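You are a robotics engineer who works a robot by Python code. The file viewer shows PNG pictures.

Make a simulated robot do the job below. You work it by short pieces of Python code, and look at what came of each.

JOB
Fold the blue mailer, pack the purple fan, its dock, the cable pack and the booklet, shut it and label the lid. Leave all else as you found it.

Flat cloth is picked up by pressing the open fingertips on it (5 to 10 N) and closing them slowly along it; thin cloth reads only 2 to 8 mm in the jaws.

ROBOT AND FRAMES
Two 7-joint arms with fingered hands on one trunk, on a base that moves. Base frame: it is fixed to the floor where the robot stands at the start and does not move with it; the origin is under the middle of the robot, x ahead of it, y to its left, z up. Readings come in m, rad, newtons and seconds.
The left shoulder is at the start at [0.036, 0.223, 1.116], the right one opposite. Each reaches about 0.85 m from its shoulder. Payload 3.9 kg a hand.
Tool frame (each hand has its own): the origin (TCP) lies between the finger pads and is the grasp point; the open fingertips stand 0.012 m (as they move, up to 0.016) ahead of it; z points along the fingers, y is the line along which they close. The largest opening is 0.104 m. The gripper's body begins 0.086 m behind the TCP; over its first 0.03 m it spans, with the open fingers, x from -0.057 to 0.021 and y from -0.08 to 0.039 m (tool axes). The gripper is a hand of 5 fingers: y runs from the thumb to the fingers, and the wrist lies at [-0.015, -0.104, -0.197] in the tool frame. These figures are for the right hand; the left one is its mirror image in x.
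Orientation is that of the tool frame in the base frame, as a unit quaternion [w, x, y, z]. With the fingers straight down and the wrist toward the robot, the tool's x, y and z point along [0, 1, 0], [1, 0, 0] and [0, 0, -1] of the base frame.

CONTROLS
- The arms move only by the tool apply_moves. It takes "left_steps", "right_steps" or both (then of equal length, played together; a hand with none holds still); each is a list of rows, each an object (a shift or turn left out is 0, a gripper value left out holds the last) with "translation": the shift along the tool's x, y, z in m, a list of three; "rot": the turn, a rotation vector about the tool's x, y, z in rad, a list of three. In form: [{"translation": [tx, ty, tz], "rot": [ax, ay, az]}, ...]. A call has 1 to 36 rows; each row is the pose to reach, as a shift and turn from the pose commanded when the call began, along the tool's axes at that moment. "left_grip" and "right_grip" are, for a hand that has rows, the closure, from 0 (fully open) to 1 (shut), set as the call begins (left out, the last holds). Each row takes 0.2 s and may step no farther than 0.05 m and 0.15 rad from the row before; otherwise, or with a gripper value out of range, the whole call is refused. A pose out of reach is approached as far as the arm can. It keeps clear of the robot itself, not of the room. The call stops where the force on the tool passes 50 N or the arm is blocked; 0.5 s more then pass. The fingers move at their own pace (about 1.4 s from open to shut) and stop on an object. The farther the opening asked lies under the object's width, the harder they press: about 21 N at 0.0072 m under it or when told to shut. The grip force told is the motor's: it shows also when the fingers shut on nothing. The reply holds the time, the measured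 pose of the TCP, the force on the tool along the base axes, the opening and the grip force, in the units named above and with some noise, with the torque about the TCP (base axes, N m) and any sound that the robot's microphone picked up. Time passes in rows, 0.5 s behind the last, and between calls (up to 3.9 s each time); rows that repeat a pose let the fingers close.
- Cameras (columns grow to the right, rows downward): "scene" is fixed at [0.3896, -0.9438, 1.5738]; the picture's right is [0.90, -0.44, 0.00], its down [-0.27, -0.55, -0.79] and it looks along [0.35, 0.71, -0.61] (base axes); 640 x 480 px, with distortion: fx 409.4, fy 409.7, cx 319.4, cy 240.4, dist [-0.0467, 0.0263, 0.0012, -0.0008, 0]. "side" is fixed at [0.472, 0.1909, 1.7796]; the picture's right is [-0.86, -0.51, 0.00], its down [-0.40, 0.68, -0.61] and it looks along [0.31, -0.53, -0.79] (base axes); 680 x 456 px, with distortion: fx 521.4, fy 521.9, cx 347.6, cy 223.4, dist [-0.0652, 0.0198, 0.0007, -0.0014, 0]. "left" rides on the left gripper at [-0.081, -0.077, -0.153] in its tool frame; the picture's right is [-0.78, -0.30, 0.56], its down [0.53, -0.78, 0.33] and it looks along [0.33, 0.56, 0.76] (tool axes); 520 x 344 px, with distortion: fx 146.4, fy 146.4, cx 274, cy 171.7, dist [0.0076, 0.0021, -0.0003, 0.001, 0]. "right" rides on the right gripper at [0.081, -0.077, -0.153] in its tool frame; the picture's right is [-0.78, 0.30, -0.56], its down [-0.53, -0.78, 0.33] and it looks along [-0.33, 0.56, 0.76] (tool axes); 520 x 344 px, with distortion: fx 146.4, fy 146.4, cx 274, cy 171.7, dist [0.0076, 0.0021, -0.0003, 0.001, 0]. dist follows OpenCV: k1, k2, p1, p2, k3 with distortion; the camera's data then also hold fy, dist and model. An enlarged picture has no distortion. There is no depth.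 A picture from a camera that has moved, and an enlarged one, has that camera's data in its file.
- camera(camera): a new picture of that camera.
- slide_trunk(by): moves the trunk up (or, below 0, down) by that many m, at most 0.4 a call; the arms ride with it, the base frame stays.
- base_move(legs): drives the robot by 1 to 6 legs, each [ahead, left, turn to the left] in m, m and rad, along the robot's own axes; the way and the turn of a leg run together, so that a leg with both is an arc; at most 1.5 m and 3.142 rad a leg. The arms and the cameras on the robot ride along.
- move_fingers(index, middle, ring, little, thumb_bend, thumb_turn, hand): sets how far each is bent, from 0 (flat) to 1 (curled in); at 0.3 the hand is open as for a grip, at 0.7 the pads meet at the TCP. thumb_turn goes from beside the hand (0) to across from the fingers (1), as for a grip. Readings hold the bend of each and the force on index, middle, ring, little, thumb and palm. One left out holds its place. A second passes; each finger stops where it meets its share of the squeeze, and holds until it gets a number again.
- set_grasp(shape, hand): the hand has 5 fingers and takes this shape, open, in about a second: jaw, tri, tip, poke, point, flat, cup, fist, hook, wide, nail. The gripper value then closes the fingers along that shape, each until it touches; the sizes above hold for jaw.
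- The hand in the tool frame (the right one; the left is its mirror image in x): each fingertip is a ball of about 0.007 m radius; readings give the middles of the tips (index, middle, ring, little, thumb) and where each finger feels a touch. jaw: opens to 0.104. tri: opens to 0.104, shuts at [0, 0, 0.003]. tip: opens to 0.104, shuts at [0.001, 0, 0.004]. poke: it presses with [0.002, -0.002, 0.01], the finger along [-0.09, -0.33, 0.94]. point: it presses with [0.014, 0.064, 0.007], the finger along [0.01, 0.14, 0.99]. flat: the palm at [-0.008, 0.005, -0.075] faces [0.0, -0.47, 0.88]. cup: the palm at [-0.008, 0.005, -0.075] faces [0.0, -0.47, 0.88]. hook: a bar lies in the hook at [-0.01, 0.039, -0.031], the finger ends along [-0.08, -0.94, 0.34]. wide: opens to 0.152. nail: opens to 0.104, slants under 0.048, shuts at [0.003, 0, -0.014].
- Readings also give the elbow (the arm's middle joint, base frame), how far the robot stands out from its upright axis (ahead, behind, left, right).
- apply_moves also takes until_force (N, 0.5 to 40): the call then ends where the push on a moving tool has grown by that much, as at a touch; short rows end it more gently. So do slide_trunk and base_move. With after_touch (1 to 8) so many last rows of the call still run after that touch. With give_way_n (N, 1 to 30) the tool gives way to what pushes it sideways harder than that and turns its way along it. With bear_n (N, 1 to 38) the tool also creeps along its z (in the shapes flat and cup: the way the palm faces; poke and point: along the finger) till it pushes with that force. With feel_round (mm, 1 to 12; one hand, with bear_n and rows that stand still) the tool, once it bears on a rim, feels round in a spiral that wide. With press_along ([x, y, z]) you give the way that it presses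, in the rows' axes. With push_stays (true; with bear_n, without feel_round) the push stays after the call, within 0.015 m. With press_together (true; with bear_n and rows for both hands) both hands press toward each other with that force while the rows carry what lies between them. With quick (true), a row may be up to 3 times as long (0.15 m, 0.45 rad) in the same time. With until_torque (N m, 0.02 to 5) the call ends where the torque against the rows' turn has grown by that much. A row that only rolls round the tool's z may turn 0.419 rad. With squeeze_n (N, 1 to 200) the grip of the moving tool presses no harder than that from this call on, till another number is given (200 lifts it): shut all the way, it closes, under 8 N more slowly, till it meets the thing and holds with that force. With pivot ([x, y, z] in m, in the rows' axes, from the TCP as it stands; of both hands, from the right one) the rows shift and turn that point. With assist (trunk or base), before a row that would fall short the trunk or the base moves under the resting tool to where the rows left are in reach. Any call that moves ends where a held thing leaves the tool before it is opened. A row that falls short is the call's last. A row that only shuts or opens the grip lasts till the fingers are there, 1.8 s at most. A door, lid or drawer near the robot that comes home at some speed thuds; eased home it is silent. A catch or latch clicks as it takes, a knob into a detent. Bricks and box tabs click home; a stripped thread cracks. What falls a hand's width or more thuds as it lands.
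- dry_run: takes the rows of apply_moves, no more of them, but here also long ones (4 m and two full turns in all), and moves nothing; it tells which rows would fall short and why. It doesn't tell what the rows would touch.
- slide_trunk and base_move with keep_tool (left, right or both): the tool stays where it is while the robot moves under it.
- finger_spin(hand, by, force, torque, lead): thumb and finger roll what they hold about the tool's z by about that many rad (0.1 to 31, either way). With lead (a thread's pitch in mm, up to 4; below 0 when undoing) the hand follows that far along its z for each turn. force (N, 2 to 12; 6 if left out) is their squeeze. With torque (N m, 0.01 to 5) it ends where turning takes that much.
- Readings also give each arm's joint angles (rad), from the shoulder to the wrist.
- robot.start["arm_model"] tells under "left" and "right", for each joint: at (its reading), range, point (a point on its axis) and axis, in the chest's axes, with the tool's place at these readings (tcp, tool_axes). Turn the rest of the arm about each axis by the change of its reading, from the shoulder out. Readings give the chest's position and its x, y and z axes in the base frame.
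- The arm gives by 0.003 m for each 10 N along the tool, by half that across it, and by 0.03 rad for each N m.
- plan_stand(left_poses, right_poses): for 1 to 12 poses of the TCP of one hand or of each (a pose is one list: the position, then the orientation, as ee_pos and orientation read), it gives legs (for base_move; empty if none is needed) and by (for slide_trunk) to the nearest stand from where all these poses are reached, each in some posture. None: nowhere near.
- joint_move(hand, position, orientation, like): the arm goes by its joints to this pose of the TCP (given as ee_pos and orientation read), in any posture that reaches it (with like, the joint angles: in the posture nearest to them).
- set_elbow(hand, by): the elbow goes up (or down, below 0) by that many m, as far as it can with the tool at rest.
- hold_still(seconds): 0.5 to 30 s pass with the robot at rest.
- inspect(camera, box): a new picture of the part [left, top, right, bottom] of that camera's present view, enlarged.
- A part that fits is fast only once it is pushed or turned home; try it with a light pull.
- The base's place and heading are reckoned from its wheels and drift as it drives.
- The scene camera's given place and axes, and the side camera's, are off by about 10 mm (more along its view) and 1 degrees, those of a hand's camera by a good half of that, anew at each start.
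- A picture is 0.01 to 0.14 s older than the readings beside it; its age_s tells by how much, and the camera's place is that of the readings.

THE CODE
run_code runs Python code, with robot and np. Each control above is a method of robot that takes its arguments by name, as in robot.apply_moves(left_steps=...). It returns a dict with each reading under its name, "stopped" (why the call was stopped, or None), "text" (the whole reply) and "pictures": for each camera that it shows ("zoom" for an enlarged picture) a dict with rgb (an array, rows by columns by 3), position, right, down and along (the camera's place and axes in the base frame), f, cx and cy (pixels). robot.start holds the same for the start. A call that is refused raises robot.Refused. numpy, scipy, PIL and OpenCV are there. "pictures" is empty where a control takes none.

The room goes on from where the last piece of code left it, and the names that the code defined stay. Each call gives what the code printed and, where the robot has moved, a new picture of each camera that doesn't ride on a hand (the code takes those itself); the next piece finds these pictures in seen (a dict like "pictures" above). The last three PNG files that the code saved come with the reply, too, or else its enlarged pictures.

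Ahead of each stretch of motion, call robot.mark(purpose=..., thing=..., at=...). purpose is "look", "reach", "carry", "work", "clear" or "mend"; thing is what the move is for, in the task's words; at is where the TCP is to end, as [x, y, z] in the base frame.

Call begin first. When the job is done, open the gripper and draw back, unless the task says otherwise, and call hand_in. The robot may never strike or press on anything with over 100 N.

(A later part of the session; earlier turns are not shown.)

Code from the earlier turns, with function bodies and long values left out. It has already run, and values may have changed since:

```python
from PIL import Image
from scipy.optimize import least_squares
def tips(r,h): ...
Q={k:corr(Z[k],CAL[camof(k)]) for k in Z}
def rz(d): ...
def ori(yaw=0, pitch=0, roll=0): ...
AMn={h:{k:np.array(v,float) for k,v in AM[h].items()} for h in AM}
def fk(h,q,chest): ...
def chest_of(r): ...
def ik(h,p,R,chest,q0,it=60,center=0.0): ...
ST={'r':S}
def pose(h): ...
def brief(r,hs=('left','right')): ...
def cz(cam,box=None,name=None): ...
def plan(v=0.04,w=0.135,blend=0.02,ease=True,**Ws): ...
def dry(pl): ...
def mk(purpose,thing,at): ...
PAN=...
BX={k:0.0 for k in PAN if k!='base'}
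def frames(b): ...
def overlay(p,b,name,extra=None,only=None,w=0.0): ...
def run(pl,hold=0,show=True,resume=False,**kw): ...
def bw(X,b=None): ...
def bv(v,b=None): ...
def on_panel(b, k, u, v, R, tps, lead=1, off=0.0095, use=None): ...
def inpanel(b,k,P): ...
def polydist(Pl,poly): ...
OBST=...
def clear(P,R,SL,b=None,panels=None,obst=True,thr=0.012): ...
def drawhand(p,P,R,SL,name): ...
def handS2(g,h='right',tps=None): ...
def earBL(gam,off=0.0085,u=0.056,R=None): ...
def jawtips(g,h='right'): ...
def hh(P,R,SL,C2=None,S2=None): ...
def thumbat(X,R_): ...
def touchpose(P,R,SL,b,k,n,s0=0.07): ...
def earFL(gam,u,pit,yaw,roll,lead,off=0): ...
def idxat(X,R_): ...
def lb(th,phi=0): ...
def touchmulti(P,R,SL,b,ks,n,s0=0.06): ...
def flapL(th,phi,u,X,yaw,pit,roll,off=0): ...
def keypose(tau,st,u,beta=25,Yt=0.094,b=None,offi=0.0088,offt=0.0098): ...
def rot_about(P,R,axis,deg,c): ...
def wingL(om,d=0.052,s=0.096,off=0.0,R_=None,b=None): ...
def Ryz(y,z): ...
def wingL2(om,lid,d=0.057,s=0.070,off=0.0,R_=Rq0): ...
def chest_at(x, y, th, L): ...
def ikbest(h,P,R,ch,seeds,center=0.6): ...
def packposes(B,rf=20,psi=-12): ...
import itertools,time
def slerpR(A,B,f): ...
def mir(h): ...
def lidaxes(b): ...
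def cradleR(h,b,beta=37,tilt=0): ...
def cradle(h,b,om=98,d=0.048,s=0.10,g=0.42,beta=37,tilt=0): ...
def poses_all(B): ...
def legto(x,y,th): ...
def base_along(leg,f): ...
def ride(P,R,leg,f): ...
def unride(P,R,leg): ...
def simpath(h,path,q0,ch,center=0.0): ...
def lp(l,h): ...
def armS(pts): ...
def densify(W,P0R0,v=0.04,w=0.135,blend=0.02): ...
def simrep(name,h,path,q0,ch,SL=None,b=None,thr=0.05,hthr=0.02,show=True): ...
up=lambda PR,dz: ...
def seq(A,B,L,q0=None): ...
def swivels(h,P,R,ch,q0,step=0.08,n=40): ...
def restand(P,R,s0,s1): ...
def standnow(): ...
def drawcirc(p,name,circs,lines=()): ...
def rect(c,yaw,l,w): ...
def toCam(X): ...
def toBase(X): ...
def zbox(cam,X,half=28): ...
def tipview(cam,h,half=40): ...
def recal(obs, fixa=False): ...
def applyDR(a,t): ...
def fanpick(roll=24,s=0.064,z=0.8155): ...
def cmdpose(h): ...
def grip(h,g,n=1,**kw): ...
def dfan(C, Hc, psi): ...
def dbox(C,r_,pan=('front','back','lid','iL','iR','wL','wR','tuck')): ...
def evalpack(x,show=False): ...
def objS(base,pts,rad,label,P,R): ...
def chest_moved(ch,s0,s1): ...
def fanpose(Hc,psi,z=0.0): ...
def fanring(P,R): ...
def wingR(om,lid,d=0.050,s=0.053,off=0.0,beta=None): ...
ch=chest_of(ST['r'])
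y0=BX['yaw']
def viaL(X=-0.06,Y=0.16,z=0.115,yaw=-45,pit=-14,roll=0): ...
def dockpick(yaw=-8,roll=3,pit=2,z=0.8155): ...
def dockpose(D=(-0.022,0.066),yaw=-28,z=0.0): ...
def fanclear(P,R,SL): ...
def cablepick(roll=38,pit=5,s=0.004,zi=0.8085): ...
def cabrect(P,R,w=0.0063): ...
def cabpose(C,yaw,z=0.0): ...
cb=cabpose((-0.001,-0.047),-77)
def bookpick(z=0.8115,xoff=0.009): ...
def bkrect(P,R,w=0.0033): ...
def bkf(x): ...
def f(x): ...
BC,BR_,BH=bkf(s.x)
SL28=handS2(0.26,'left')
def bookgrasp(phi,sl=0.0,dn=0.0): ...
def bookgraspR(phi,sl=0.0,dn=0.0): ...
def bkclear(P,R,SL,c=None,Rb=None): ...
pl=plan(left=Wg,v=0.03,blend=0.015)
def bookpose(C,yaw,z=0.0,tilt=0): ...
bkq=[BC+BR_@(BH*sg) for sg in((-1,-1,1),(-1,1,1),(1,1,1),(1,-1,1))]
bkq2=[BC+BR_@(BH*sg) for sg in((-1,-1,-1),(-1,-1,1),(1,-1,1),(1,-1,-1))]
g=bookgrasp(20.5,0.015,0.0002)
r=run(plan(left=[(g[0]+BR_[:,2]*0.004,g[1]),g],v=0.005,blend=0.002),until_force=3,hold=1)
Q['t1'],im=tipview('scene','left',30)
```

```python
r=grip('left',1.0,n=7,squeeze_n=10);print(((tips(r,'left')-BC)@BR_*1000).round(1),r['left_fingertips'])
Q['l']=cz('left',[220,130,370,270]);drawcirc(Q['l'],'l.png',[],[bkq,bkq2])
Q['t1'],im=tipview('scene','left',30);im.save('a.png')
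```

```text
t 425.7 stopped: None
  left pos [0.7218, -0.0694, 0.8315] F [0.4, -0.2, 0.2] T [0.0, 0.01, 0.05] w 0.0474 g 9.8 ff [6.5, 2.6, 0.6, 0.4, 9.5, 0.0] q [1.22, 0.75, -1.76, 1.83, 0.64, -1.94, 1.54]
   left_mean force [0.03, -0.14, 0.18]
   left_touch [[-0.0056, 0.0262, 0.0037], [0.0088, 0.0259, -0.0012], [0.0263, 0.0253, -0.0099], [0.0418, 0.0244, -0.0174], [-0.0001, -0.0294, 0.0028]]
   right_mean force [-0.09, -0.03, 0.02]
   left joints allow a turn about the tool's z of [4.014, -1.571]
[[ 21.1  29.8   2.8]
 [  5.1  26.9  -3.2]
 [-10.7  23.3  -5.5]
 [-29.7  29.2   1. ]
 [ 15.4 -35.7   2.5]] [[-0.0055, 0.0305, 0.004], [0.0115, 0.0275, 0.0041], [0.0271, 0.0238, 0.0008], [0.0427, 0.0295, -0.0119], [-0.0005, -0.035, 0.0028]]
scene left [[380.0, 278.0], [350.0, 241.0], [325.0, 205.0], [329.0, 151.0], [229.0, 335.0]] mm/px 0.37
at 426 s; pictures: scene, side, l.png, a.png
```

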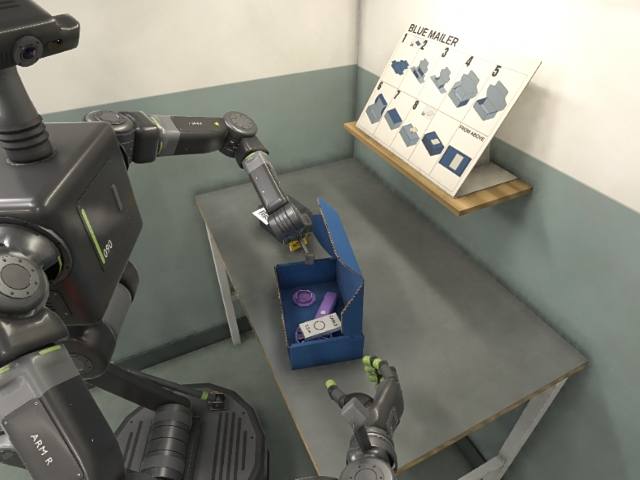

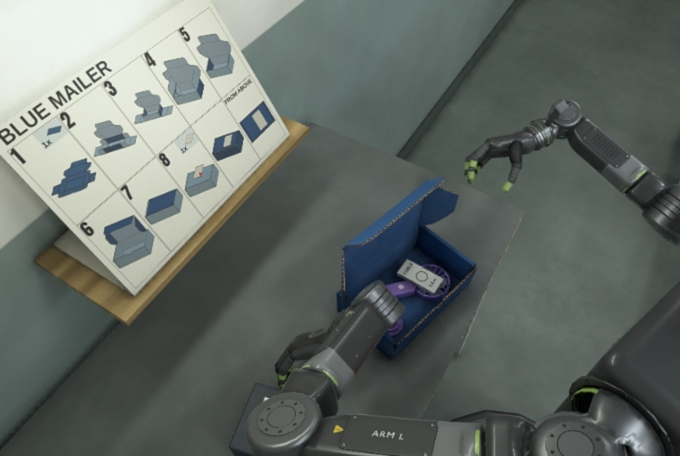

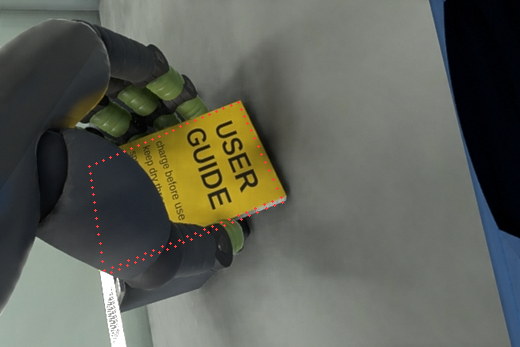

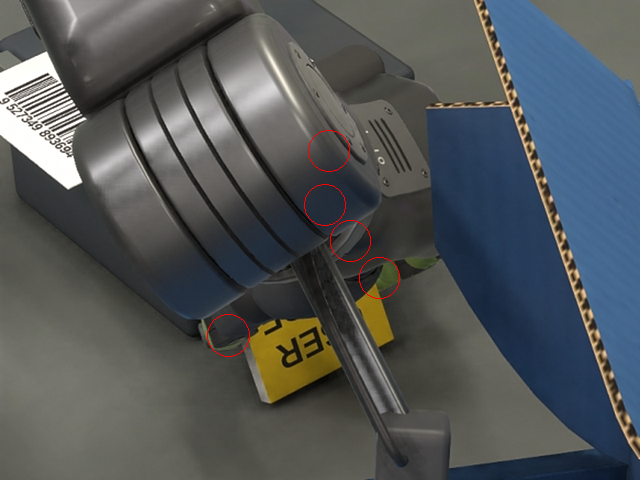

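```python
Pg,Rg=pose('left')
ex=np.array([0.0474,0,-0.0211]);ex/=np.linalg.norm(ex);ey=np.array([0.02,1,-0.02]);ey-=ex*(ey@ex);ey/=np.linalg.norm(ey)
BKR=np.c_[-ex,ey,np.cross(-ex,ey)];BKT=np.array([0,-0.002,-0.0017])+ex*0.0145;print((Pg+Rg@BKT).round(4),BC.round(4),(Rg@BKR).round(2),BR_.round(2))
SLb=objS(handS2(0.5,'left'),[Pg+Rg@BKT+Rg@BKR@[a,b,0] for a in np.linspace(-0.041,0.041,7) for b in np.linspace(-0.024,0.024,4)],0.004,'book',Pg,Rg)
b_=bookpose((-0.005,-0.046),-8,0.008);q0=np.array(ST['r']['left_joint angles'])
l1=(Pg+BR_[:,2]*0.008+[0,0,0.03]+bv([-0.008,0,0]),Rg)
for yv,pit,ro in((-35,-14,-10),(-45,-10,-15),(-25,-16,-15),(-45,-8,-23)):
    W=[l1,(np.array([0.70,-0.08,0.93]),ori(-8,-5,18)),(bw([-0.07,0.205,0.135]),ori(y0+yv,pit,ro)),(bw([-0.07,0.10,0.13]),ori(y0+yv+10,pit,ro-5)),(b_[0]+bv([-0.015,0.01,0.07]),b_[1]),up(b_,0.035),up(b_,0.010)]
    pl=plan(left=W,v=0.028,blend=0.02)
    simrep('in','left',pl['left'],q0,ch,SLb,BX,thr=0.04,hthr=0.02)
```

```text
[ 0.7187 -0.0644  0.8457] [ 0.7197 -0.0581  0.8412] [[ 0.1   0.97  0.22]
 [-0.45  0.24 -0.86]
 [-0.89 -0.01  0.46]] [[ 0.12  0.97  0.21]
 [-0.5   0.25 -0.83]
 [-0.86 -0.    0.52]]
  in 24 err 0.000 margin 0.03 j6 wd 0.30-0.41 q [ 1.1  0.5 -1.6  1.9  0.5 -1.1  1.7] el [0.62 0.02 1.07] {'wL': ('f3', 9), 'disp': ('f3', 14), 'table': ('book', 18)}
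  in 25 err 0.000 margin 0.03 j6 wd 0.30-0.41 q [ 1.1  0.5 -1.6  1.9  0.5 -1.1  1.7] el [0.62 0.02 1.07] {'wL': ('palm', 3), 'disp': ('f3', 14), 'table': ('book', 18)}
  in 24 err 0.000 margin 0.03 j6 wd 0.30-0.41 q [ 1.1  0.5 -1.6  1.9  0.5 -1.1  1.7] el [0.62 0.02 1.07] {'wL': ('wrist', 10), 'sL': ('cam', 20), 'iL': ('cam', 20), 'disp': ('f3', 14), 'table': ('book', 17)}
  in 26 err 0.000 margin 0.03 j6 wd 0.30-0.41 q [ 1.1  0.5 -1.6  1.9  0.5 -1.   1.7] el [0.62 0.02 1.07] {'wL': ('palm', -1), 'disp': ('f3', 14), 'table': ('book', 18)}
at 426 s; pictures: none, as the robot has not moved
```

```python
mk('carry','booklet',b_[0])
r=run(plan(left=[l1],v=0.010));print(r['left_fingertips'])
P,R=pose('left')
def bkrect(P,R,w=0.0036): return [P+R@BKT+R@BKR@[a*0.0447,b*0.028,w] for a,b in((1,1),(1,-1),(-1,-1),(-1,1))]
Q['l']=cz('left',[220,130,370,270]);drawcirc(Q['l'],'l.png',[],[bkrect(P,R)])
yv,pit,ro=-25,-16,-15
W=[(np.array([0.70,-0.08,0.93]),ori(-8,-5,18)),(bw([-0.076,0.205,0.135]),ori(y0+yv,pit,ro)),(bw([-0.076,0.10,0.13]),ori(y0+yv+10,pit,ro-5)),(b_[0]+bv([-0.015,0.01,0.07]),b_[1]),up(b_,0.035),up(b_,0.010)]
pl=plan(left=W,v=0.028,blend=0.02)
simrep('in','left',pl['left'],ST['r']['left_joint angles'],ch,SLb,BX,thr=0.04,hthr=0.025);dry(pl)
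```

```text
t 427.2 stopped: None
  left pos [0.7139, -0.0735, 0.8656] F [0.6, -0.5, -1.7] T [0.02, 0.04, -0.02] w 0.0458 g 10.3 ff [6.9, 1.5, 0.0, 0.0, 8.4, 0.0] q [1.35, 0.76, -1.84, 1.91, 0.75, -1.98, 1.59]
  right pos [0.6051, -0.6063, 0.9619] F [0.2, -0.4, 0.6] T [0.01, -0.01, 0.02] w 0.0606 g 0.1 ff [0.0, 0.1, 0.0, 0.0, 0.1, 0.0] q [0.58, 0.68, -0.28, 1.29, 1.92, -1.4, -0.02]
   left_touch [[-0.0063, 0.0274, 0.0038], [0.0086, 0.0269, -0.002], None, None, [-0.0001, -0.0299, 0.0034]]
   left joints allow a turn about the tool's z of [4.014, -1.571]
  err left [-1.9  0.5 -0. ] mm [ 0.1 -0.1  0.1] deg
[[-0.006, 0.0316, 0.0043], [0.0115, 0.0275, 0.0041], [0.0276, 0.0241, -0.0018], [0.0427, 0.0295, -0.0119], [0.0, -0.0335, 0.0033]]
  in 23 err 0.000 margin 0.06 j6 wd 0.30-0.39 q [ 1.2  0.5 -1.7  1.9  0.5 -1.   1.8] el [0.63 0.01 1.09] {'wL': ('palm', 18), 'disp': ('f2', 21), 'oL': ('f2', 25), 'sL': ('f2', 24), 'iL': ('f2', 24), 'lid': ('f2', 22), 'iR': ('book', 24), 'back': ('f2', 23)}
23 rows: every row is in reach
left fingertips at the last pose, as now bent (base frame): [[0.666, -0.425, 0.859], [0.667, -0.409, 0.852], [0.671, -0.393, 0.85], [0.683, -0.378, 0.854], [0.607, -0.394, 0.858]]
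at 427 s; pictures: scene, side, l.png
```

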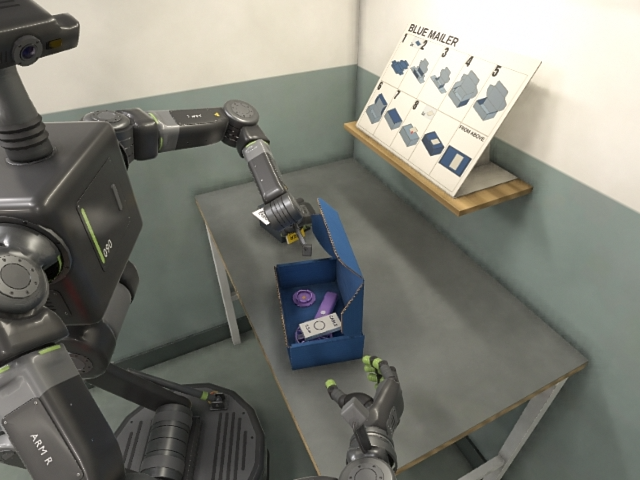

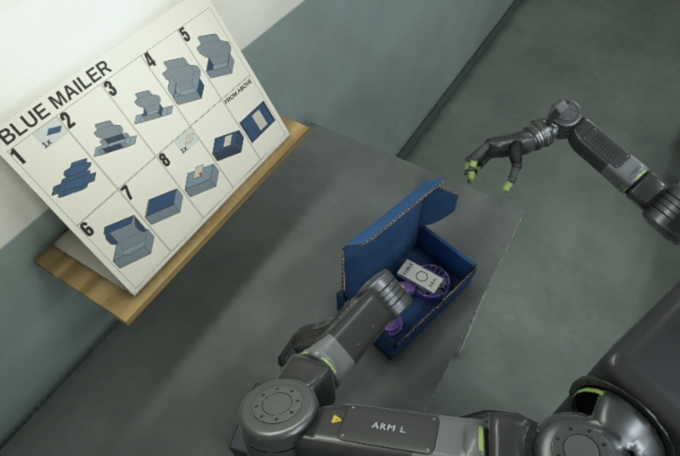

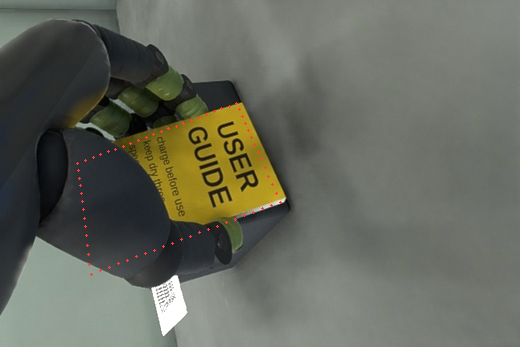

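```python
BKT=BKT-ex*0.003
r=run(pl);print(r['left_elbow'],r['left_fingertips'])
P,R=pose('left')
Q['l']=cz('left',[190,100,410,300]);drawcirc(Q['l'],'l.png',[],[bkrect(P,R)]);Q['a']=cz('scene',zbox('scene',P,45));drawcirc(Q['a'],'a.png',[],[bkrect(P,R),cabrect(*cb)])
```

```text
t 433.0 stopped: None
  left pos [0.6371, -0.4085, 0.8624] F [0.2, 0.4, -0.1] T [-0.02, -0.01, 0.01] w 0.0457 g 9.8 ff [7.1, 1.9, 0.1, 0.1, 8.7, 0.0] q [1.21, 0.55, -1.67, 1.95, 0.47, -1.02, 1.8]
  right pos [0.6042, -0.607, 0.963] F [0.9, -0.6, -0.2] T [0.04, 0.0, 0.05] w 0.0606 g 0.1 ff [0.0, 0.0, 0.0, 0.1, 0.1, 0.1] q [0.58, 0.68, -0.28, 1.3, 1.92, -1.4, -0.02]
   left_touch [[-0.0058, 0.0279, 0.004], [0.0071, 0.027, -0.0039], None, None, [0.0003, -0.028, 0.0027]]
   left joints allow a turn about the tool's z of [6.283, -1.92]
  err left [-2.3 -1.6  3.3] mm [-0.2  0.3 -0.1] deg
[0.6332, 0.0163, 1.0944] [[-0.0053, 0.032, 0.0041], [0.0109, 0.0251, 0.0037], [0.0276, 0.0241, -0.0018], [0.0416, 0.028, -0.0122], [0.0, -0.0335, 0.0033]]
at 433 s; pictures: scene, side, l.png, a.png
```

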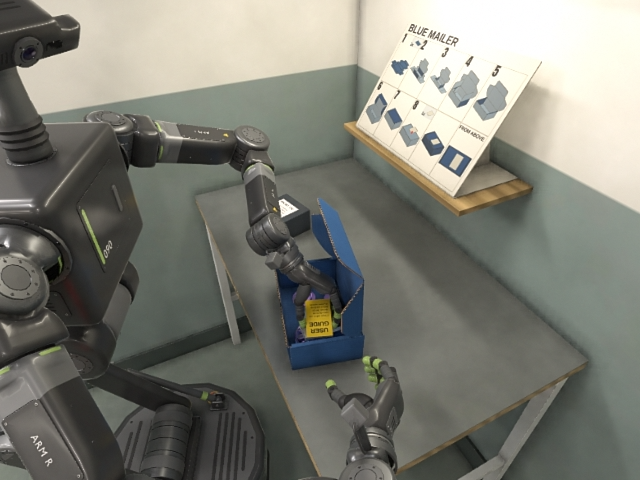

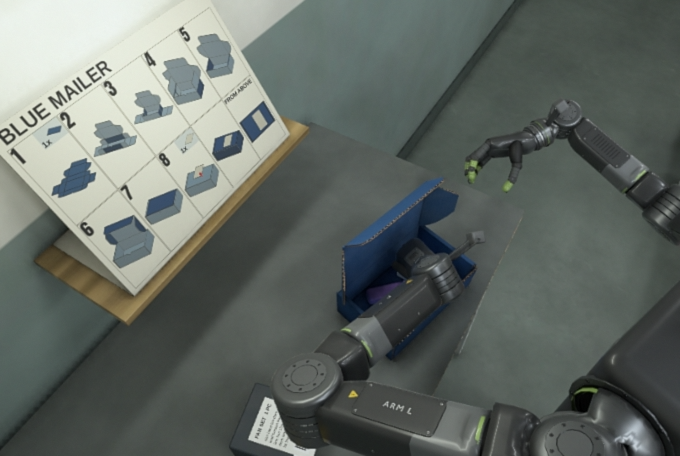

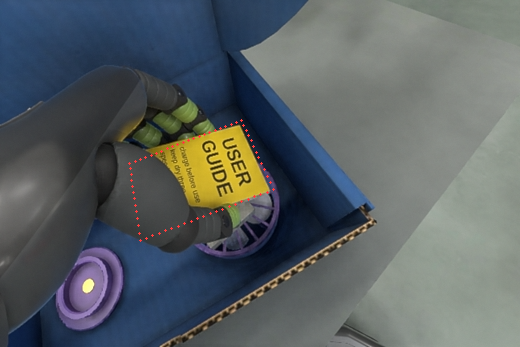

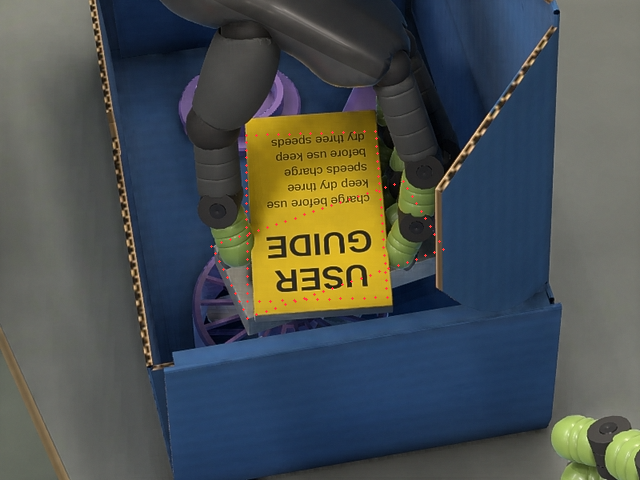

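```python
print(((tips(r,'left')-bw([0,0,0]))@rz(y0)*1000).round(1))
PL,RL=cmdpose('left');zl=min((PL+np.array(r['left_fingertips'])@RL.T)[:3,2])-0.008;dz=0.8018+0.0373+0.001-zl;print(zl,dz)
mk('clear','booklet',PL+[0,0,0.07])
r=run({'left':[(PL+[0,0,dz*0.6],RL),(PL+[0,0,dz],RL)]},show=False,until_force=1.5);brief(r,('left',))
r=grip('left',0.24,n=4)
P,R=pose('left')
Q['l']=cz('left',[190,100,410,300],'l.png');Q['a']=cz('scene',zbox('scene',P,45),'a.png')
```

```text
[[ 23.8 -74.5  58.6]
 [ 19.  -58.7  52.4]
 [ 20.4 -41.2  50.6]
 [ 26.7 -24.9  54.2]
 [-40.4 -60.1  58. ]]
0.8423919138781799 -0.002291913878179952
t 433.8 stopped: None
  left pos [0.64, -0.4065, 0.8603] F [-0.9, -0.1, -1.0] T [0.02, 0.0, 0.03] w 0.0457 g 10.1 ff [7.1, 1.9, 0.1, 0.0, 8.6, 0.0] q [1.2, 0.55, -1.67, 1.94, 0.47, -1.01, 1.8]
   left_touch [[-0.005, 0.0276, 0.0042], [0.0084, 0.0263, -0.0028], None, None, [0.0002, -0.028, 0.0036]]
   left joints allow a turn about the tool's z of [6.283, -1.92]
t 435.7 stopped: None
  left pos [0.64, -0.4065, 0.8604] F [0.1, 0.2, 0.0] T [0.04, 0.0, 0.0] w 0.0808 g 0.0 ff [0.0, 0.0, 0.0, 0.0, 0.0, 0.0] q [1.21, 0.55, -1.67, 1.94, 0.47, -1.01, 1.8]
   left_mean force [0.21, -0.22, -0.09]
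   right_mean force [0.0, -0.05, 0.03]
   left joints allow a turn about the tool's z of [6.283, -1.92]
at 436 s; pictures: scene, side, l.png, a.png
```

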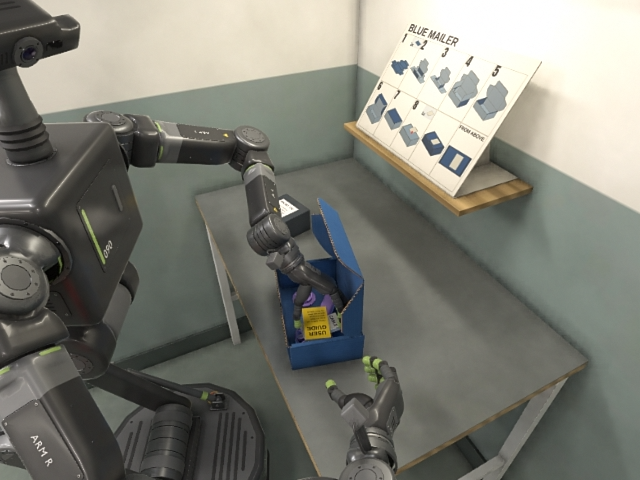

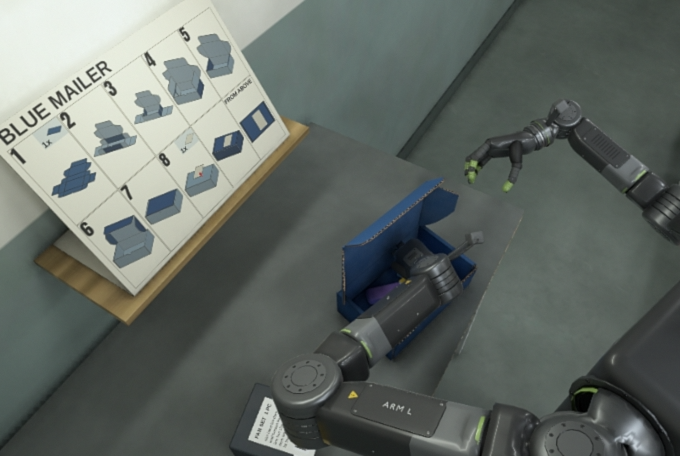

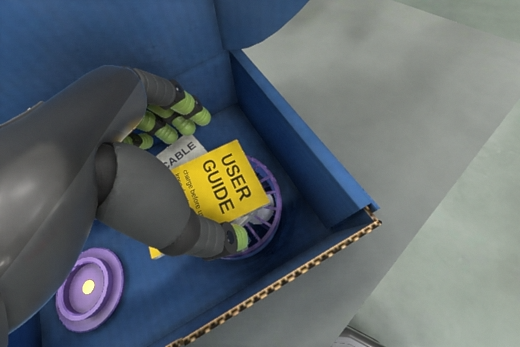

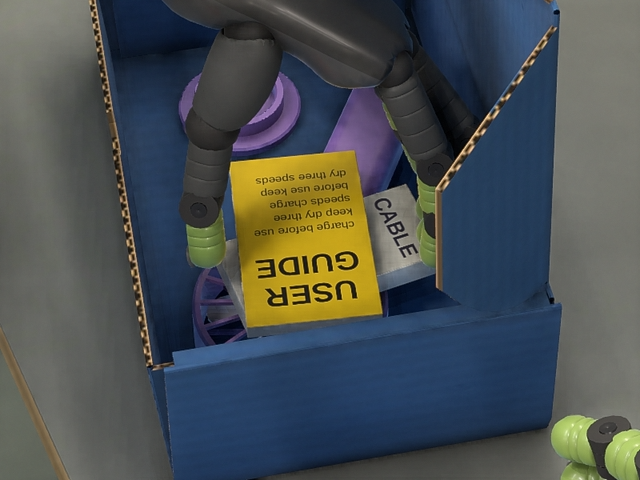

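```python
SH={h:handS2(0.42,h) for h in('left','right')};TJ={h:jawtips(0.42,h) for h in SH}
def subS(S_,pref): m=np.array([l.startswith(pref) for l in S_[1]]);return (S_[0][m],S_[1][m])
def cradle(h,lam,om=102,d=0.048,s=0.105,beta=40,tilt=15,out=0.0,gap=0.001,b=None):
    k='wL' if h=='left' else 'wR';bb=dict(b or BX,lid=lam);bb[k]=om;R=cradleR(h,bb,beta,tilt)
    P,_=on_panel(bb,k,d,-s*mir(h),R,TJ[h],lead=4,use=[4],off=0.0095)
    P,_=touchpose(P,R,subS(SH[h],'thumb'),bb,k,-frames(bb)[k][:3,2],s0=0.02)
    if gap is not None: P=touchpose(P,R,subS(SH[h],'f'),bb,'lid',lidaxes(bb)[1],s0=0.03)[0]+lidaxes(bb)[1]*gap
    return P+bv([0,mir(h)*out,0]),R
ch=chest_of(ST['r']);QQ={h:np.array(ST['r'][h+'_joint angles']) for h in SH}
for beta,tilt0,tilt1 in((40,15,0),(40,25,5),(35,30,10)):
  print('beta',beta,tilt0,tilt1)
  for h in SH:
    k='wL' if h=='left' else 'wR'
    c0=cradle(h,3,s=0.112,beta=beta,tilt=tilt0);pre=(c0[0]+bv([0.012,mir(h)*0.075,0]),c0[1]);P0,R0_=pose(h)
    print(h,(inpanel(dict(BX,**{k:102}),k,c0[0]+TJ[h][4]@c0[1].T)*1000).round(0),(inpanel(BX,'lid',c0[0]+TJ[h][:4]@c0[1].T)*1000).round(0).tolist())
    if h=='left': W=[(P0+[0,0,0.04]+bv([-0.005,0,0]),R0_),(P0+bv([-0.04,0.06,0.075]),ori(y0-15,-5,-20)),(bw([-0.075,0.17,0.15]),ori(y0-25,5,-30)),(bw([-0.02,0.26,0.18]),slerpR(ori(y0-25,5,-30),pre[1],0.6)),(pre[0]+bv([0,0.03,0]),pre[1]),pre]
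    else: W=[(pre[0]+bv([0,-0.03,0]),pre[1]),pre]
    q=simrep('pre',h,densify(W,(P0,R0_)),QQ[h],ch,SH[h],BX,thr=0.05,hthr=0.02)
    q=simrep('in',h,densify([c0],pre),q,ch,None,BX,thr=0.05)
    last=c0
    for lam,s_ in((20,0.105),(36,0.10),(52,0.097)):
        c=cradle(h,lam,s=s_,beta=beta,tilt=np.interp(lam,[3,52],[tilt0,tilt1]));q=simrep('l%d'%lam,h,densify([c],last),q,ch,SH[h],dict(BX,lid=lam,wL=102,wR=102),thr=0.05,hthr=0.015,show=lam==52);last=c
```

```text
beta 40 15 0
left [[  46. -112.   -9.]] [[118.0, 64.0, -10.0], [101.0, 67.0, -12.0], [86.0, 73.0, -18.0], [76.0, 88.0, -30.0]]
  pre 14 err 0.000 margin 0.00 j5 wd 0.29-0.56 q [ 1.2  0.9 -1.4  1.1  2.9 -1.3 -0.5] el [0.6  0.13 1.12] {'wL': ('f3', 17), 'wally': ('upper', 40), 'shelf': ('wj', 31)}
  in 2 err 0.000 margin 0.01 j5 wd 0.53-0.55 q [ 1.2  0.9 -1.4  1.3  2.8 -1.  -0.4] el [0.61 0.11 1.11] {'shelf': ('wj', 46)}
  l52 2 err 0.000 margin 0.00 j5 wd 0.50-0.50 q [ 0.8  0.9 -1.2  1.4  2.9 -1.  -1.3] el [0.56 0.14 1.05] {'lid': ('f1', 1), 'wL': ('thumb', -3), 'disp': ('wj', 40), 'label': ('wj', 48), 'oL': ('thumb', 13), 'sL': ('thumb', 11), 'iL': ('thumb', 11)}
right [[ 46. 112.  -9.]] [[118.0, -64.0, -10.0], [101.0, -67.0, -12.0], [86.0, -73.0, -18.0], [76.0, -88.0, -30.0]]
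  pre 4 err 0.000 margin 0.32 j6 wd 0.55-0.60 q [ 1.   0.3 -0.5  0.7  1.9 -1.7 -0.2] el [ 0.38 -0.64  1.04] {}
  in 2 err 0.000 margin 0.42 j6 wd 0.58-0.59 q [ 0.9  0.3 -0.5  1.   1.9 -1.5 -0.1] el [ 0.38 -0.62  1.01] {}
  l52 2 err 0.000 margin 0.49 j6 wd 0.55-0.55 q [ 0.6  0.3 -0.3  1.2  2.  -1.5 -0.8] el [ 0.31 -0.6   0.95] {'lid': ('f1', 1), 'wR': ('thumb', -3), 'oR': ('thumb', 13), 'sR': ('thumb', 11), 'iR': ('thumb', 11)}
beta 40 25 5
left [[  45. -112.   -9.]] [[117.0, 64.0, -10.0], [101.0, 69.0, -14.0], [88.0, 76.0, -21.0], [81.0, 93.0, -34.0]]
  pre 14 err 0.000 margin 0.00 j5 wd 0.29-0.54 q [ 1.4  1.  -1.6  1.2  2.9 -1.1 -0.5] el [0.6  0.14 1.15] {'wL': ('f3', 15), 'wally': ('upper', 41), 'shelf': ('wj', 33)}
  in 2 err 0.000 margin 0.01 j5 wd 0.51-0.53 q [ 1.4  0.9 -1.7  1.4  2.8 -0.9 -0.5] el [0.61 0.12 1.15] {'shelf': ('wj', 49)}
  l52 2 err 0.000 margin 0.00 j5 wd 0.48-0.49 q [ 0.8  1.  -1.2  1.5  2.9 -0.9 -1.3] el [0.56 0.16 1.06] {'lid': ('f0', 1), 'wL': ('thumb', -3), 'disp': ('wj', 48), 'oL': ('thumb', 13), 'sL': ('thumb', 11), 'iL': ('thumb', 11)}
right [[ 45. 112.  -9.]] [[117.0, -64.0, -10.0], [101.0, -69.0, -14.0], [88.0, -76.0, -21.0], [81.0, -93.0, -34.0]]
  pre 4 err 0.000 margin 0.39 j6 wd 0.55-0.59 q [ 1.   0.4 -0.5  0.9  1.8 -1.6 -0.2] el [ 0.37 -0.65  1.04] {}
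  in 2 err 0.000 margin 0.47 j6 wd 0.56-0.57 q [ 0.9  0.3 -0.5  1.1  1.8 -1.5 -0.1] el [ 0.37 -0.63  1.01] {}
  l52 2 err 0.000 margin 0.57 j6 wd 0.53-0.53 q [ 0.6  0.3 -0.4  1.3  1.9 -1.4 -0.8] el [ 0.3  -0.6   0.94] {'lid': ('f0', 1), 'wR': ('thumb', -3), 'oR': ('thumb', 13), 'sR': ('thumb', 11), 'iR': ('thumb', 11)}
beta 35 30 10
left [[  49. -112.  -10.]] [[117.0, 68.0, -10.0], [102.0, 75.0, -14.0], [89.0, 84.0, -22.0], [84.0, 102.0, -33.0]]
  pre 13 err 0.000 margin 0.04 j5 wd 0.29-0.52 q [ 1.4  1.1 -1.7  1.4  2.8 -1.  -0.5] el [0.59 0.16 1.17] {'wL': ('f3', 17), 'wally': ('upper', 39)}
  in 2 err 0.000 margin 0.05 j5 wd 0.49-0.50 q [ 1.4  1.  -1.7  1.5  2.8 -0.7 -0.4] el [0.6  0.14 1.17] {}
  l52 2 err 0.000 margin 0.00 j5 wd 0.46-0.47 q [ 0.6  1.  -1.   1.6  2.9 -0.8 -1.4] el [0.54 0.17 1.05] {'wL': ('thumb', -3), 'disp': ('wj', 36), 'label': ('wj', 38), 'eFL': ('thumb', 13), 'lid': ('f0', 1), 'oL': ('thumb', 11), 'sL': ('thumb', 8), 'iL': ('thumb', 8)}
right [[ 49. 112. -10.]] [[117.0, -68.0, -10.0], [102.0, -75.0, -14.0], [89.0, -84.0, -22.0], [84.0, -102.0, -33.0]]
  pre 3 err 0.000 margin 0.50 j6 wd 0.54-0.56 q [ 0.9  0.5 -0.5  1.1  1.8 -1.5 -0.1] el [ 0.35 -0.66  1.02] {}
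  in 2 err 0.000 margin 0.59 j6 wd 0.53-0.54 q [ 0.8  0.4 -0.5  1.3  1.7 -1.4  0. ] el [ 0.35 -0.64  1.01] {}
  l52 2 err 0.000 margin 0.68 j6 wd 0.50-0.51 q [ 0.5  0.3 -0.3  1.4  1.9 -1.3 -0.9] el [ 0.27 -0.6   0.93] {'wR': ('thumb', -3), 'eFR': ('thumb', 13), 'lid': ('f0', 1), 'oR': ('thumb', 11), 'sR': ('thumb', 8), 'iR': ('thumb', 8)}
at 436 s; pictures: none, as the robot has not moved
```

```python
BE,TI0,TI1=40,20,3
def crseq(h,lams,**kw): return [cradle(h,l,s=np.interp(l,[3,30,52],[0.112,0.101,0.097]),beta=BE,tilt=np.interp(l,[3,52],[TI0,TI1]),**kw) for l in lams]
C0={h:crseq(h,[3])[0] for h in SH};PRE={h:(C0[h][0]+bv([0.014,mir(h)*0.072,0]),C0[h][1]) for h in SH}
for h in SH: print(h,PRE[h][0].round(3),clear(*PRE[h],SH[h],BX,thr=0.04))
sw=swivels('left',*PRE['left'],ch,[1.5,1.0,-1.9,1.2,0.0,1.0,2.5]);print([(q.round(1).tolist(),e.round(2).tolist()) for q,e in sw[::3]])
P0,R0_=pose('left')
W=[(P0+[0,0,0.04]+bv([-0.005,0,0]),R0_),(P0+bv([-0.04,0.07,0.072]),ori(y0-15,-5,-28)),(bw([-0.085,0.17,0.145]),ori(y0-25,5,-42))]
d1=densify(W,(P0,R0_),v=0.034);q1=simrep('out','left',d1,QQ['left'],ch,SL28,BX,thr=0.05,hthr=0.025)
```

```text
left [ 0.767 -0.207  0.992] [('lid', 'f0', 23), ('wL', 'thumb', 20), ('tuck', 'f0', 40), ('shelf', 'wrist', 34)]
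right [ 0.683 -0.525  0.992] [('lid', 'f0', 23), ('wR', 'f0', 23), ('tuck', 'f0', 40)]
[([0.8, 0.8, -0.6, 1.1, -0.9, 1.4, 3.0], [0.58, 0.1, 1.04]), ([0.9, 0.8, -0.8, 1.1, -0.8, 1.4, 2.9], [0.58, 0.12, 1.06]), ([0.9, 0.9, -0.9, 1.1, -0.7, 1.3, 2.9], [0.59, 0.12, 1.08]), ([1.0, 0.9, -1.1, 1.1, -0.6, 1.3, 2.8], [0.59, 0.13, 1.09]), ([1.1, 0.9, -1.3, 1.1, -0.4, 1.2, 2.7], [0.6, 0.13, 1.11]), ([1.2, 0.9, -1.5, 1.1, -0.3, 1.2, 2.7], [0.6, 0.13, 1.13]), ([1.3, 0.9, -1.6, 1.1, -0.2, 1.2, 2.6], [0.61, 0.13, 1.14]), ([1.4, 0.9, -1.8, 1.1, -0.1, 1.2, 2.5], [0.61, 0.13, 1.16]), ([1.5, 0.9, -2.0, 1.1, 0.0, 1.2, 2.5], [0.62, 0.12, 1.18]), ([1.6, 0.9, -2.1, 1.1, 0.2, 1.2, 2.4], [0.62, 0.11, 1.19]), ([1.7, 0.8, -2.3, 1.1, 0.3, 1.2, 2.3], [0.63, 0.1, 1.21]), ([1.7, 0.8, -2.5, 1.1, 0.4, 1.2, 2.3], [0.63, 0.09, 1.22])]
  out 9 err 0.000 margin 0.24 j4 wd 0.30-0.37 q [ 1.4  1.5 -1.9  2.2  2.  -0.3  0.1] el [0.47 0.26 1.19] {'front': ('thumb', 20), 'lid': ('f2', 20), 'wL': ('f3', 17), 'wally': ('upper', 38)}
at 436 s; pictures: none, as the robot has not moved
```

```python
Wup=[(P0+[0,0,0.035]+bv([-0.004,0,0]),R0_),(P0+bv([-0.025,0.03,0.062]),R0_)]
dup=densify(Wup,(P0,R0_),v=0.03);qa=simpath('left',dup,QQ['left'],ch)[-1][0]
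qb=ik('left',*PRE['left'],ch,[1.4,0.9,-1.8,1.1,-0.1,1.2,2.5])[0];print(qa.round(2),qb.round(2))
from scipy.interpolate import CubicSpline
def jpath(x,n=22): 
    K=np.array([qa,qa+(qb-qa)/3+x[:7],qa+(qb-qa)*2/3+x[7:],qb]);return CubicSpline([0,1,2,3],K,bc_type='natural')(np.linspace(0,3,n))
PANS=['lid','wL','tuck','front','sL','back'];FB=frames(BX);lo,hi=AMn['left']['range'].T
def mind(C,r_):
    d=min((polydist((C-FB[k][:3,3])@FB[k][:3,:3],PAN[k][3])-r_).min() for k in PANS)
    for k in('disp','shelf','wally','board'):
        c,yaw,hs=OBST[k];q=np.abs((C-c)@rz(yaw))-hs;d=min(d,(np.linalg.norm(np.maximum(q,0),axis=1)+np.minimum(q.max(1),0)-r_).min()-0.008)
    return d
Sm=SL28[0][::2]
def resid(x):
    qs=jpath(x);o=[];Ps=[]
    for q in qs:
        P,R,pts,_=fk('left',q,ch);Ps.append(P);A=armS(pts)[0][6:]
        o.append(max(0,0.026-mind(np.r_[P+Sm[:,:3]@R.T,A[:,:3]],np.r_[Sm[:,3],A[:,3]]))*60);o.append(max(0,0.25-np.minimum(q-lo,hi-q).min())*3)
    return np.r_[o,np.linalg.norm(np.diff(Ps,axis=0),axis=1)*4,x*0.15]
t0=time.time();best=None
for x0 in (np.r_[0,0.5,0,0.5,0,0,0,0,0.6,0,0.55,0,0,0],):
    s=least_squares(resid,x0,diff_step=1e-2,max_nfev=25);print(s.cost,time.time()-t0)
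qs=jpath(s.x,40)
for q in qs[::4]:
    P,R,pts,_=fk('left',q,ch);print(q.round(2),((P-bw([0,0,0]))@rz(y0)).round(3),R[:,2].round(2),pts[3].round(2),clear(P,R,SL28,BX,thr=0.03))
```

```text
[ 1.31  0.66 -1.63  2.15  0.59 -1.12  1.8 ] [ 1.42  0.92 -1.81  1.14 -0.09  1.18  2.55]
0.11375436178437562 19.871628046035767
[ 1.31  0.66 -1.63  2.15  0.59 -1.12  1.8 ] [-0.03  -0.031  0.121] [-0.17 -0.37 -0.91] [0.64 0.05 1.12] []
[ 1.2   0.87 -1.56  2.2   0.46 -0.79  1.7 ] [-0.024 -0.01   0.141] [-0.18 -0.53 -0.83] [0.61 0.11 1.12] [('lid', 'f3', 27)]
[ 1.13  1.06 -1.51  2.24  0.35 -0.49  1.64] [-0.028  0.023  0.166] [-0.15 -0.63 -0.76] [0.58 0.17 1.12] [('lid', 'f3', 27), ('wL', 'palm', 29)]
[ 1.11  1.24 -1.51  2.27  0.25 -0.24  1.63] [-0.039  0.06   0.189] [-0.13 -0.68 -0.72] [0.54 0.21 1.14] [('wL', 'f3', 28), ('tuck', 'palm', 29)]
[ 1.17  1.38 -1.56  2.28  0.17 -0.05  1.69] [-0.045  0.096  0.208] [-0.13 -0.71 -0.69] [0.51 0.24 1.17] [('wL', 'f3', 27), ('tuck', 'f1', 26)]
[ 1.29  1.48 -1.65  2.24  0.12  0.09  1.82] [-0.04   0.129  0.225] [-0.14 -0.74 -0.65] [0.49 0.25 1.19] [('wL', 'f3', 24), ('tuck', 'f0', 26)]
[ 1.4   1.5  -1.74  2.14  0.07  0.23  1.98] [-0.024  0.155  0.235] [-0.19 -0.78 -0.6 ] [0.48 0.26 1.19] [('wL', 'f2', 26), ('tuck', 'f0', 26)]
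[ 1.47  1.44 -1.8   1.96  0.03  0.42  2.15] [0.002 0.172 0.233] [-0.29 -0.79 -0.55] [0.5  0.25 1.19] [('wL', 'f1', 29)]
[ 1.48  1.29 -1.82  1.7  -0.01  0.67  2.3 ] [0.03  0.179 0.22 ] [-0.44 -0.75 -0.5 ] [0.54 0.22 1.18] [('wL', 'f0', 28)]
[ 1.45  1.09 -1.82  1.39 -0.06  0.96  2.44] [0.055 0.174 0.202] [-0.62 -0.65 -0.44] [0.58 0.17 1.17] [('lid', 'f0', 28), ('wL', 'thumb', 24)]
at 436 s; pictures: none, as the robot has not moved
```

```python
WLc=Wup[:1]+[fk('left',q,ch)[:2] for q in qs[1:-1:2]]+[PRE['left']]
WRc=[(PRE['right'][0]+bv([-0.01,-0.035,-0.005]),slerpR(pose('right')[1],PRE['right'][1],0.7)),PRE['right']]
pl=plan(left=WLc,right=WRc,v=0.026,w=0.10,blend=0.004)
for h in SH: QQ[h+'1']=simrep('pre',h,pl[h],QQ[h],ch,SL28 if h=='left' else SH[h],BX,thr=0.05,hthr=0.03)
dry(pl)
for h in SH:
    q=simrep('in',h,densify([C0[h]],PRE[h],v=0.01),QQ[h+'1'],ch,None,BX,thr=0.05)
    cs=crseq(h,np.arange(3,53,3.5));q=simrep('close',h,cs,q,ch,None,dict(BX,lid=30,wL=102,wR=102),thr=0.05)
```

```text
pre 22 err 0.000 margin 0.24 j4 wd 0.30-0.55 q [ 1.5  0.9 -2.   1.1  0.   1.2  2.5] el [0.62 0.12 1.17] {'front': ('thumb', 22), 'back': ('f2', 18), 'lid': ('f2', 18), 'wL': ('thumb', 21), 'tuck': ('f0', 25), 'wally': ('upper', 43), 'shelf': ('wj', 29)}
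  pre 22 err 0.000 margin 0.37 j6 wd 0.53-0.60 q [ 1.   0.3 -0.5  0.8  1.9 -1.6 -0.2] el [ 0.38 -0.64  1.04] {'lid': ('f0', 23), 'wR': ('f0', 23)}
22 rows: every row is in reach
left fingertips at the last pose, as now bent (base frame): [[0.788, -0.248, 0.999], [0.794, -0.245, 0.983], [0.802, -0.24, 0.97], [0.817, -0.229, 0.962], [0.736, -0.169, 0.988]]
right fingertips at the last pose, as now bent (base frame): [[0.715, -0.503, 0.997], [0.717, -0.509, 0.982], [0.722, -0.518, 0.967], [0.732, -0.531, 0.959], [0.648, -0.539, 0.988]]
  in 8 err 0.000 margin 0.50 j7 wd 0.52-0.55 q [ 1.5  0.9 -2.   1.3  0.   1.   2.5] el [0.62 0.11 1.18] {'shelf': ('wj', 33)}
  close 15 err 0.000 margin 0.50 j7 wd 0.49-0.52 q [ 1.1  1.  -1.7  1.5  0.1  1.   1.6] el [0.59 0.15 1.11] {'disp': ('wj', 45)}
  in 8 err 0.000 margin 0.39 j6 wd 0.57-0.59 q [ 0.9  0.3 -0.5  1.   1.8 -1.5 -0.1] el [ 0.37 -0.62  1.01] {}
  close 15 err 0.000 margin 0.51 j6 wd 0.53-0.57 q [ 0.6  0.3 -0.3  1.2  1.9 -1.5 -0.8] el [ 0.3  -0.6   0.94] {}
at 436 s; pictures: scene, side
```

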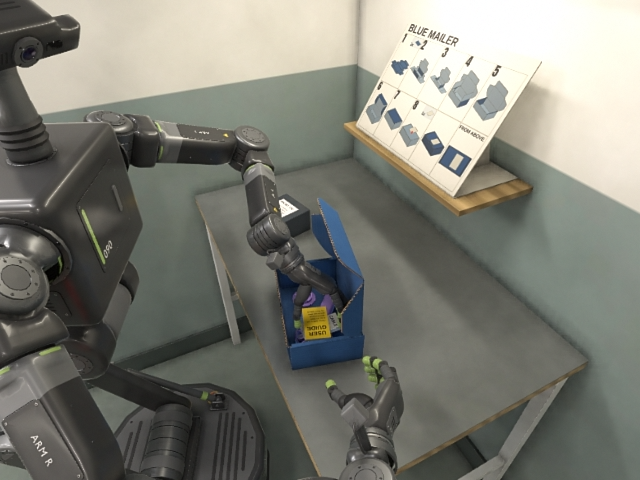

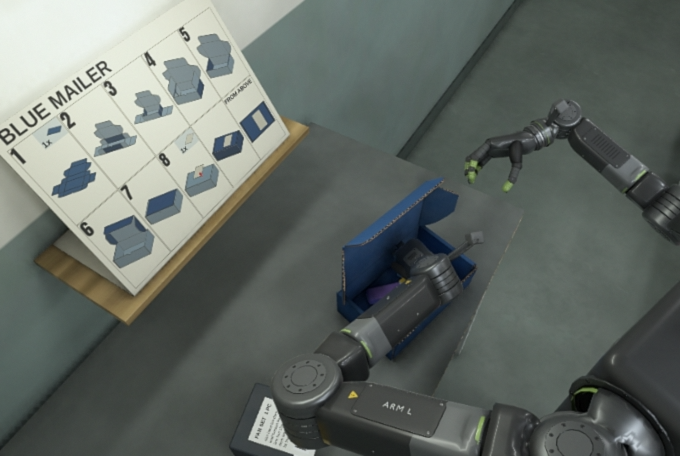

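```python
mk('reach','lid wings of the mailer',PRE['left'][0])
r=run(pl,resume=True);print(r['left_elbow'],r['right_elbow'])
Q['a']=cz('scene',[262,180,402,380]); Q['b']=cz('side',[305,150,505,380])
overlay(Q['a'],BX,'a.png',only=['lid','wL','wR','tuck','oR','front'],extra=np.r_[tips(r,'left'),tips(r,'right')]);overlay(Q['b'],BX,'b.png',only=['lid','wL','wR','tuck','oL','front'],extra=np.r_[tips(r,'left'),tips(r,'right')])
```

```text
t 441.4 stopped: None
  left pos [0.7665, -0.2073, 0.9919] F [-0.3, 0.0, -0.3] T [0.02, -0.01, 0.01] w 0.0809 g 0.1 ff [0.0, 0.1, 0.0, 0.0, 0.0, 0.2] q [1.47, 0.92, -1.9, 1.15, -0.03, 1.17, 2.51]
  right pos [0.6828, -0.5247, 0.9923] F [-0.1, -0.1, 0.5] T [0.02, 0.0, -0.01] w 0.0606 g 0.3 ff [0.0, 0.0, 0.0, 0.0, 0.0, 0.0] q [0.97, 0.35, -0.45, 0.81, 1.87, -1.64, -0.21]
   left joints allow a turn about the tool's z of [0.873, -0.524]
   right joints allow a turn about the tool's z of [1.92, -0.349]
  err left [-0.6 -0.4  0.3] mm [ 0.  -0.2  0.1] deg
  err right [-0.7  0.4  0.7] mm [-0.1  0.1  0. ] deg
[0.614, 0.1264, 1.1723] [0.3776, -0.6379, 1.037]
at 441 s; pictures: scene, side, a.png, b.png
```

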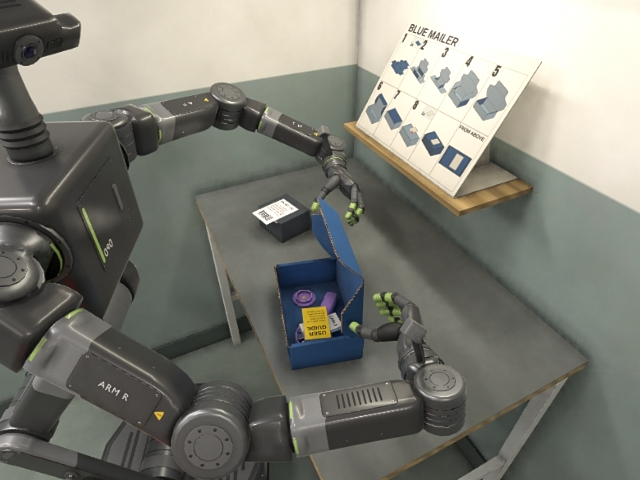

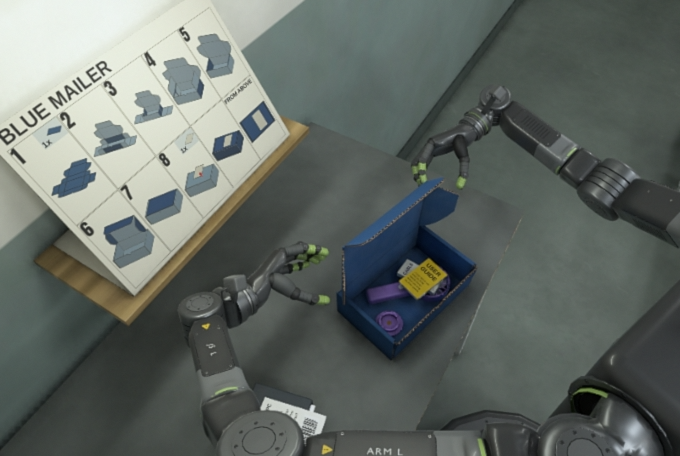

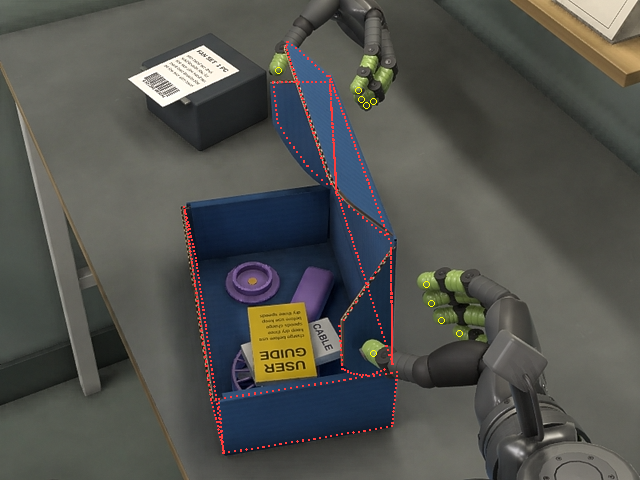

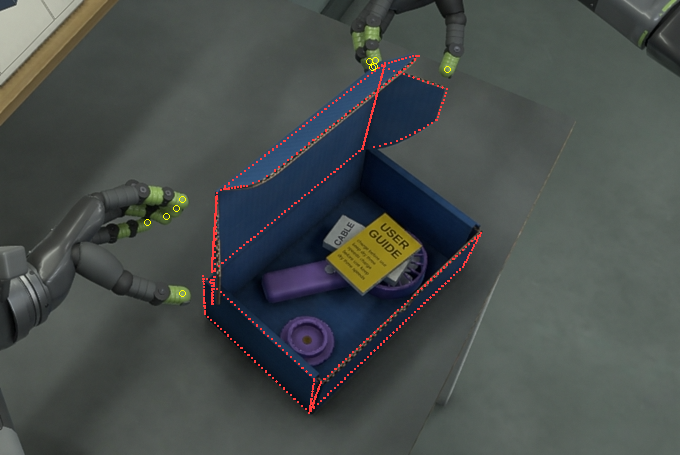

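```python
Q['l']=cz('left',[150,60,450,320]);overlay(Q['l'],BX,'l.png',only=['lid','wL','tuck','oL','sL'],extra=tips(r,'left'))
Q['r']=cz('right',[90,60,390,320]);overlay(Q['r'],BX,'r.png',only=['lid','wR','tuck','oR','sR'],extra=tips(r,'right'))
```

```text
at 441 s; pictures: l.png, r.png
```

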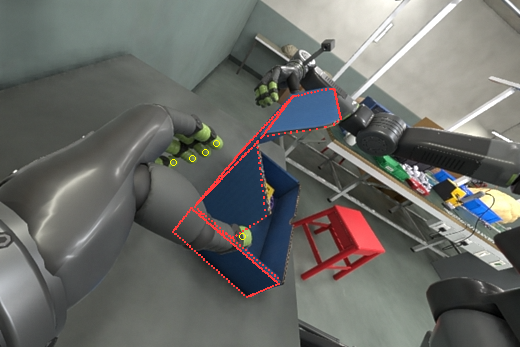

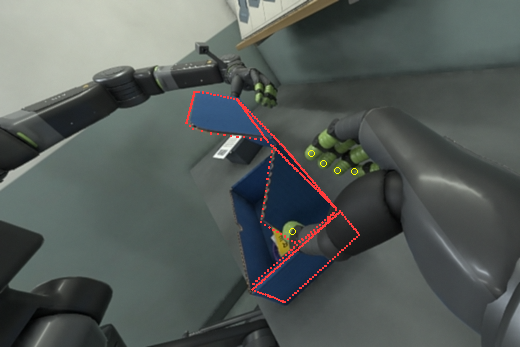

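```python
C0={h:crseq(h,[3],out=-0.001)[0] for h in SH}
mk('work','lid wings of the mailer',C0['left'][0])
r=run(plan(left=[C0['left']],right=[C0['right']],v=0.011),left_grip=0.42,resume=True)
def look2(b1,r=None,sa=[262,180,402,380],sb=[305,150,505,380]):
    r=r or ST['r'];ex_=np.r_[tips(r,'left'),tips(r,'right')]
    Q['a']=cz('scene',sa); Q['b']=cz('side',sb)
    overlay(Q['a'],b1,'a.png',only=['lid','wL','wR','tuck','oR','front'],extra=ex_);overlay(Q['b'],b1,'b.png',only=['lid','wL','wR','tuck','oL','front'],extra=ex_)
    Q['l']=cz('left',[170,80,430,300]);overlay(Q['l'],b1,'l.png',only=['lid','wL','tuck','sL'],extra=tips(r,'left'))
    Q['r']=cz('right',[110,80,370,300]);overlay(Q['r'],b1,'r.png',only=['lid','wR','tuck','sR'],extra=tips(r,'right'))
    Image.fromarray(np.hstack([np.array(Image.open('l.png')),np.array(Image.open('r.png'))])).save('lr.png')
    import os;os.remove('l.png');os.remove('r.png')
look2(dict(BX,wL=102,wR=102))
```

```text
t 443.7 stopped: None
  left pos [0.7354, -0.2757, 0.9916] F [1.3, 0.9, -0.5] T [0.01, 0.01, -0.1] w 0.0622 g 0.1 ff [0.1, 0.1, 0.0, 0.0, 2.0, 0.0] q [1.48, 0.86, -1.91, 1.32, -0.01, 0.96, 2.52]
  right pos [0.6877, -0.4523, 0.9919] F [-1.3, -1.1, 0.2] T [-0.04, 0.04, 0.03] w 0.0636 g 0.1 ff [0.0, 0.0, 0.0, 0.0, 1.9, 0.0] q [0.88, 0.29, -0.47, 1.02, 1.82, -1.51, -0.08]
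   left_touch [None, None, None, None, [-0.0003, -0.0349, 0.0075]]
   right_touch [None, None, None, None, [0.0018, -0.0342, 0.0075]]
   left joints allow a turn about the tool's z of [1.222, -0.524]
   right joints allow a turn about the tool's z of [2.094, -0.698]
  err left [ 0.4 -1.7  0. ] mm [-0.  -0.3 -0. ] deg
  err right [-0.8 -1.3  0.3] mm [0.1 0.2 0.1] deg
at 444 s; pictures: scene, side, a.png, b.png, lr.png
```

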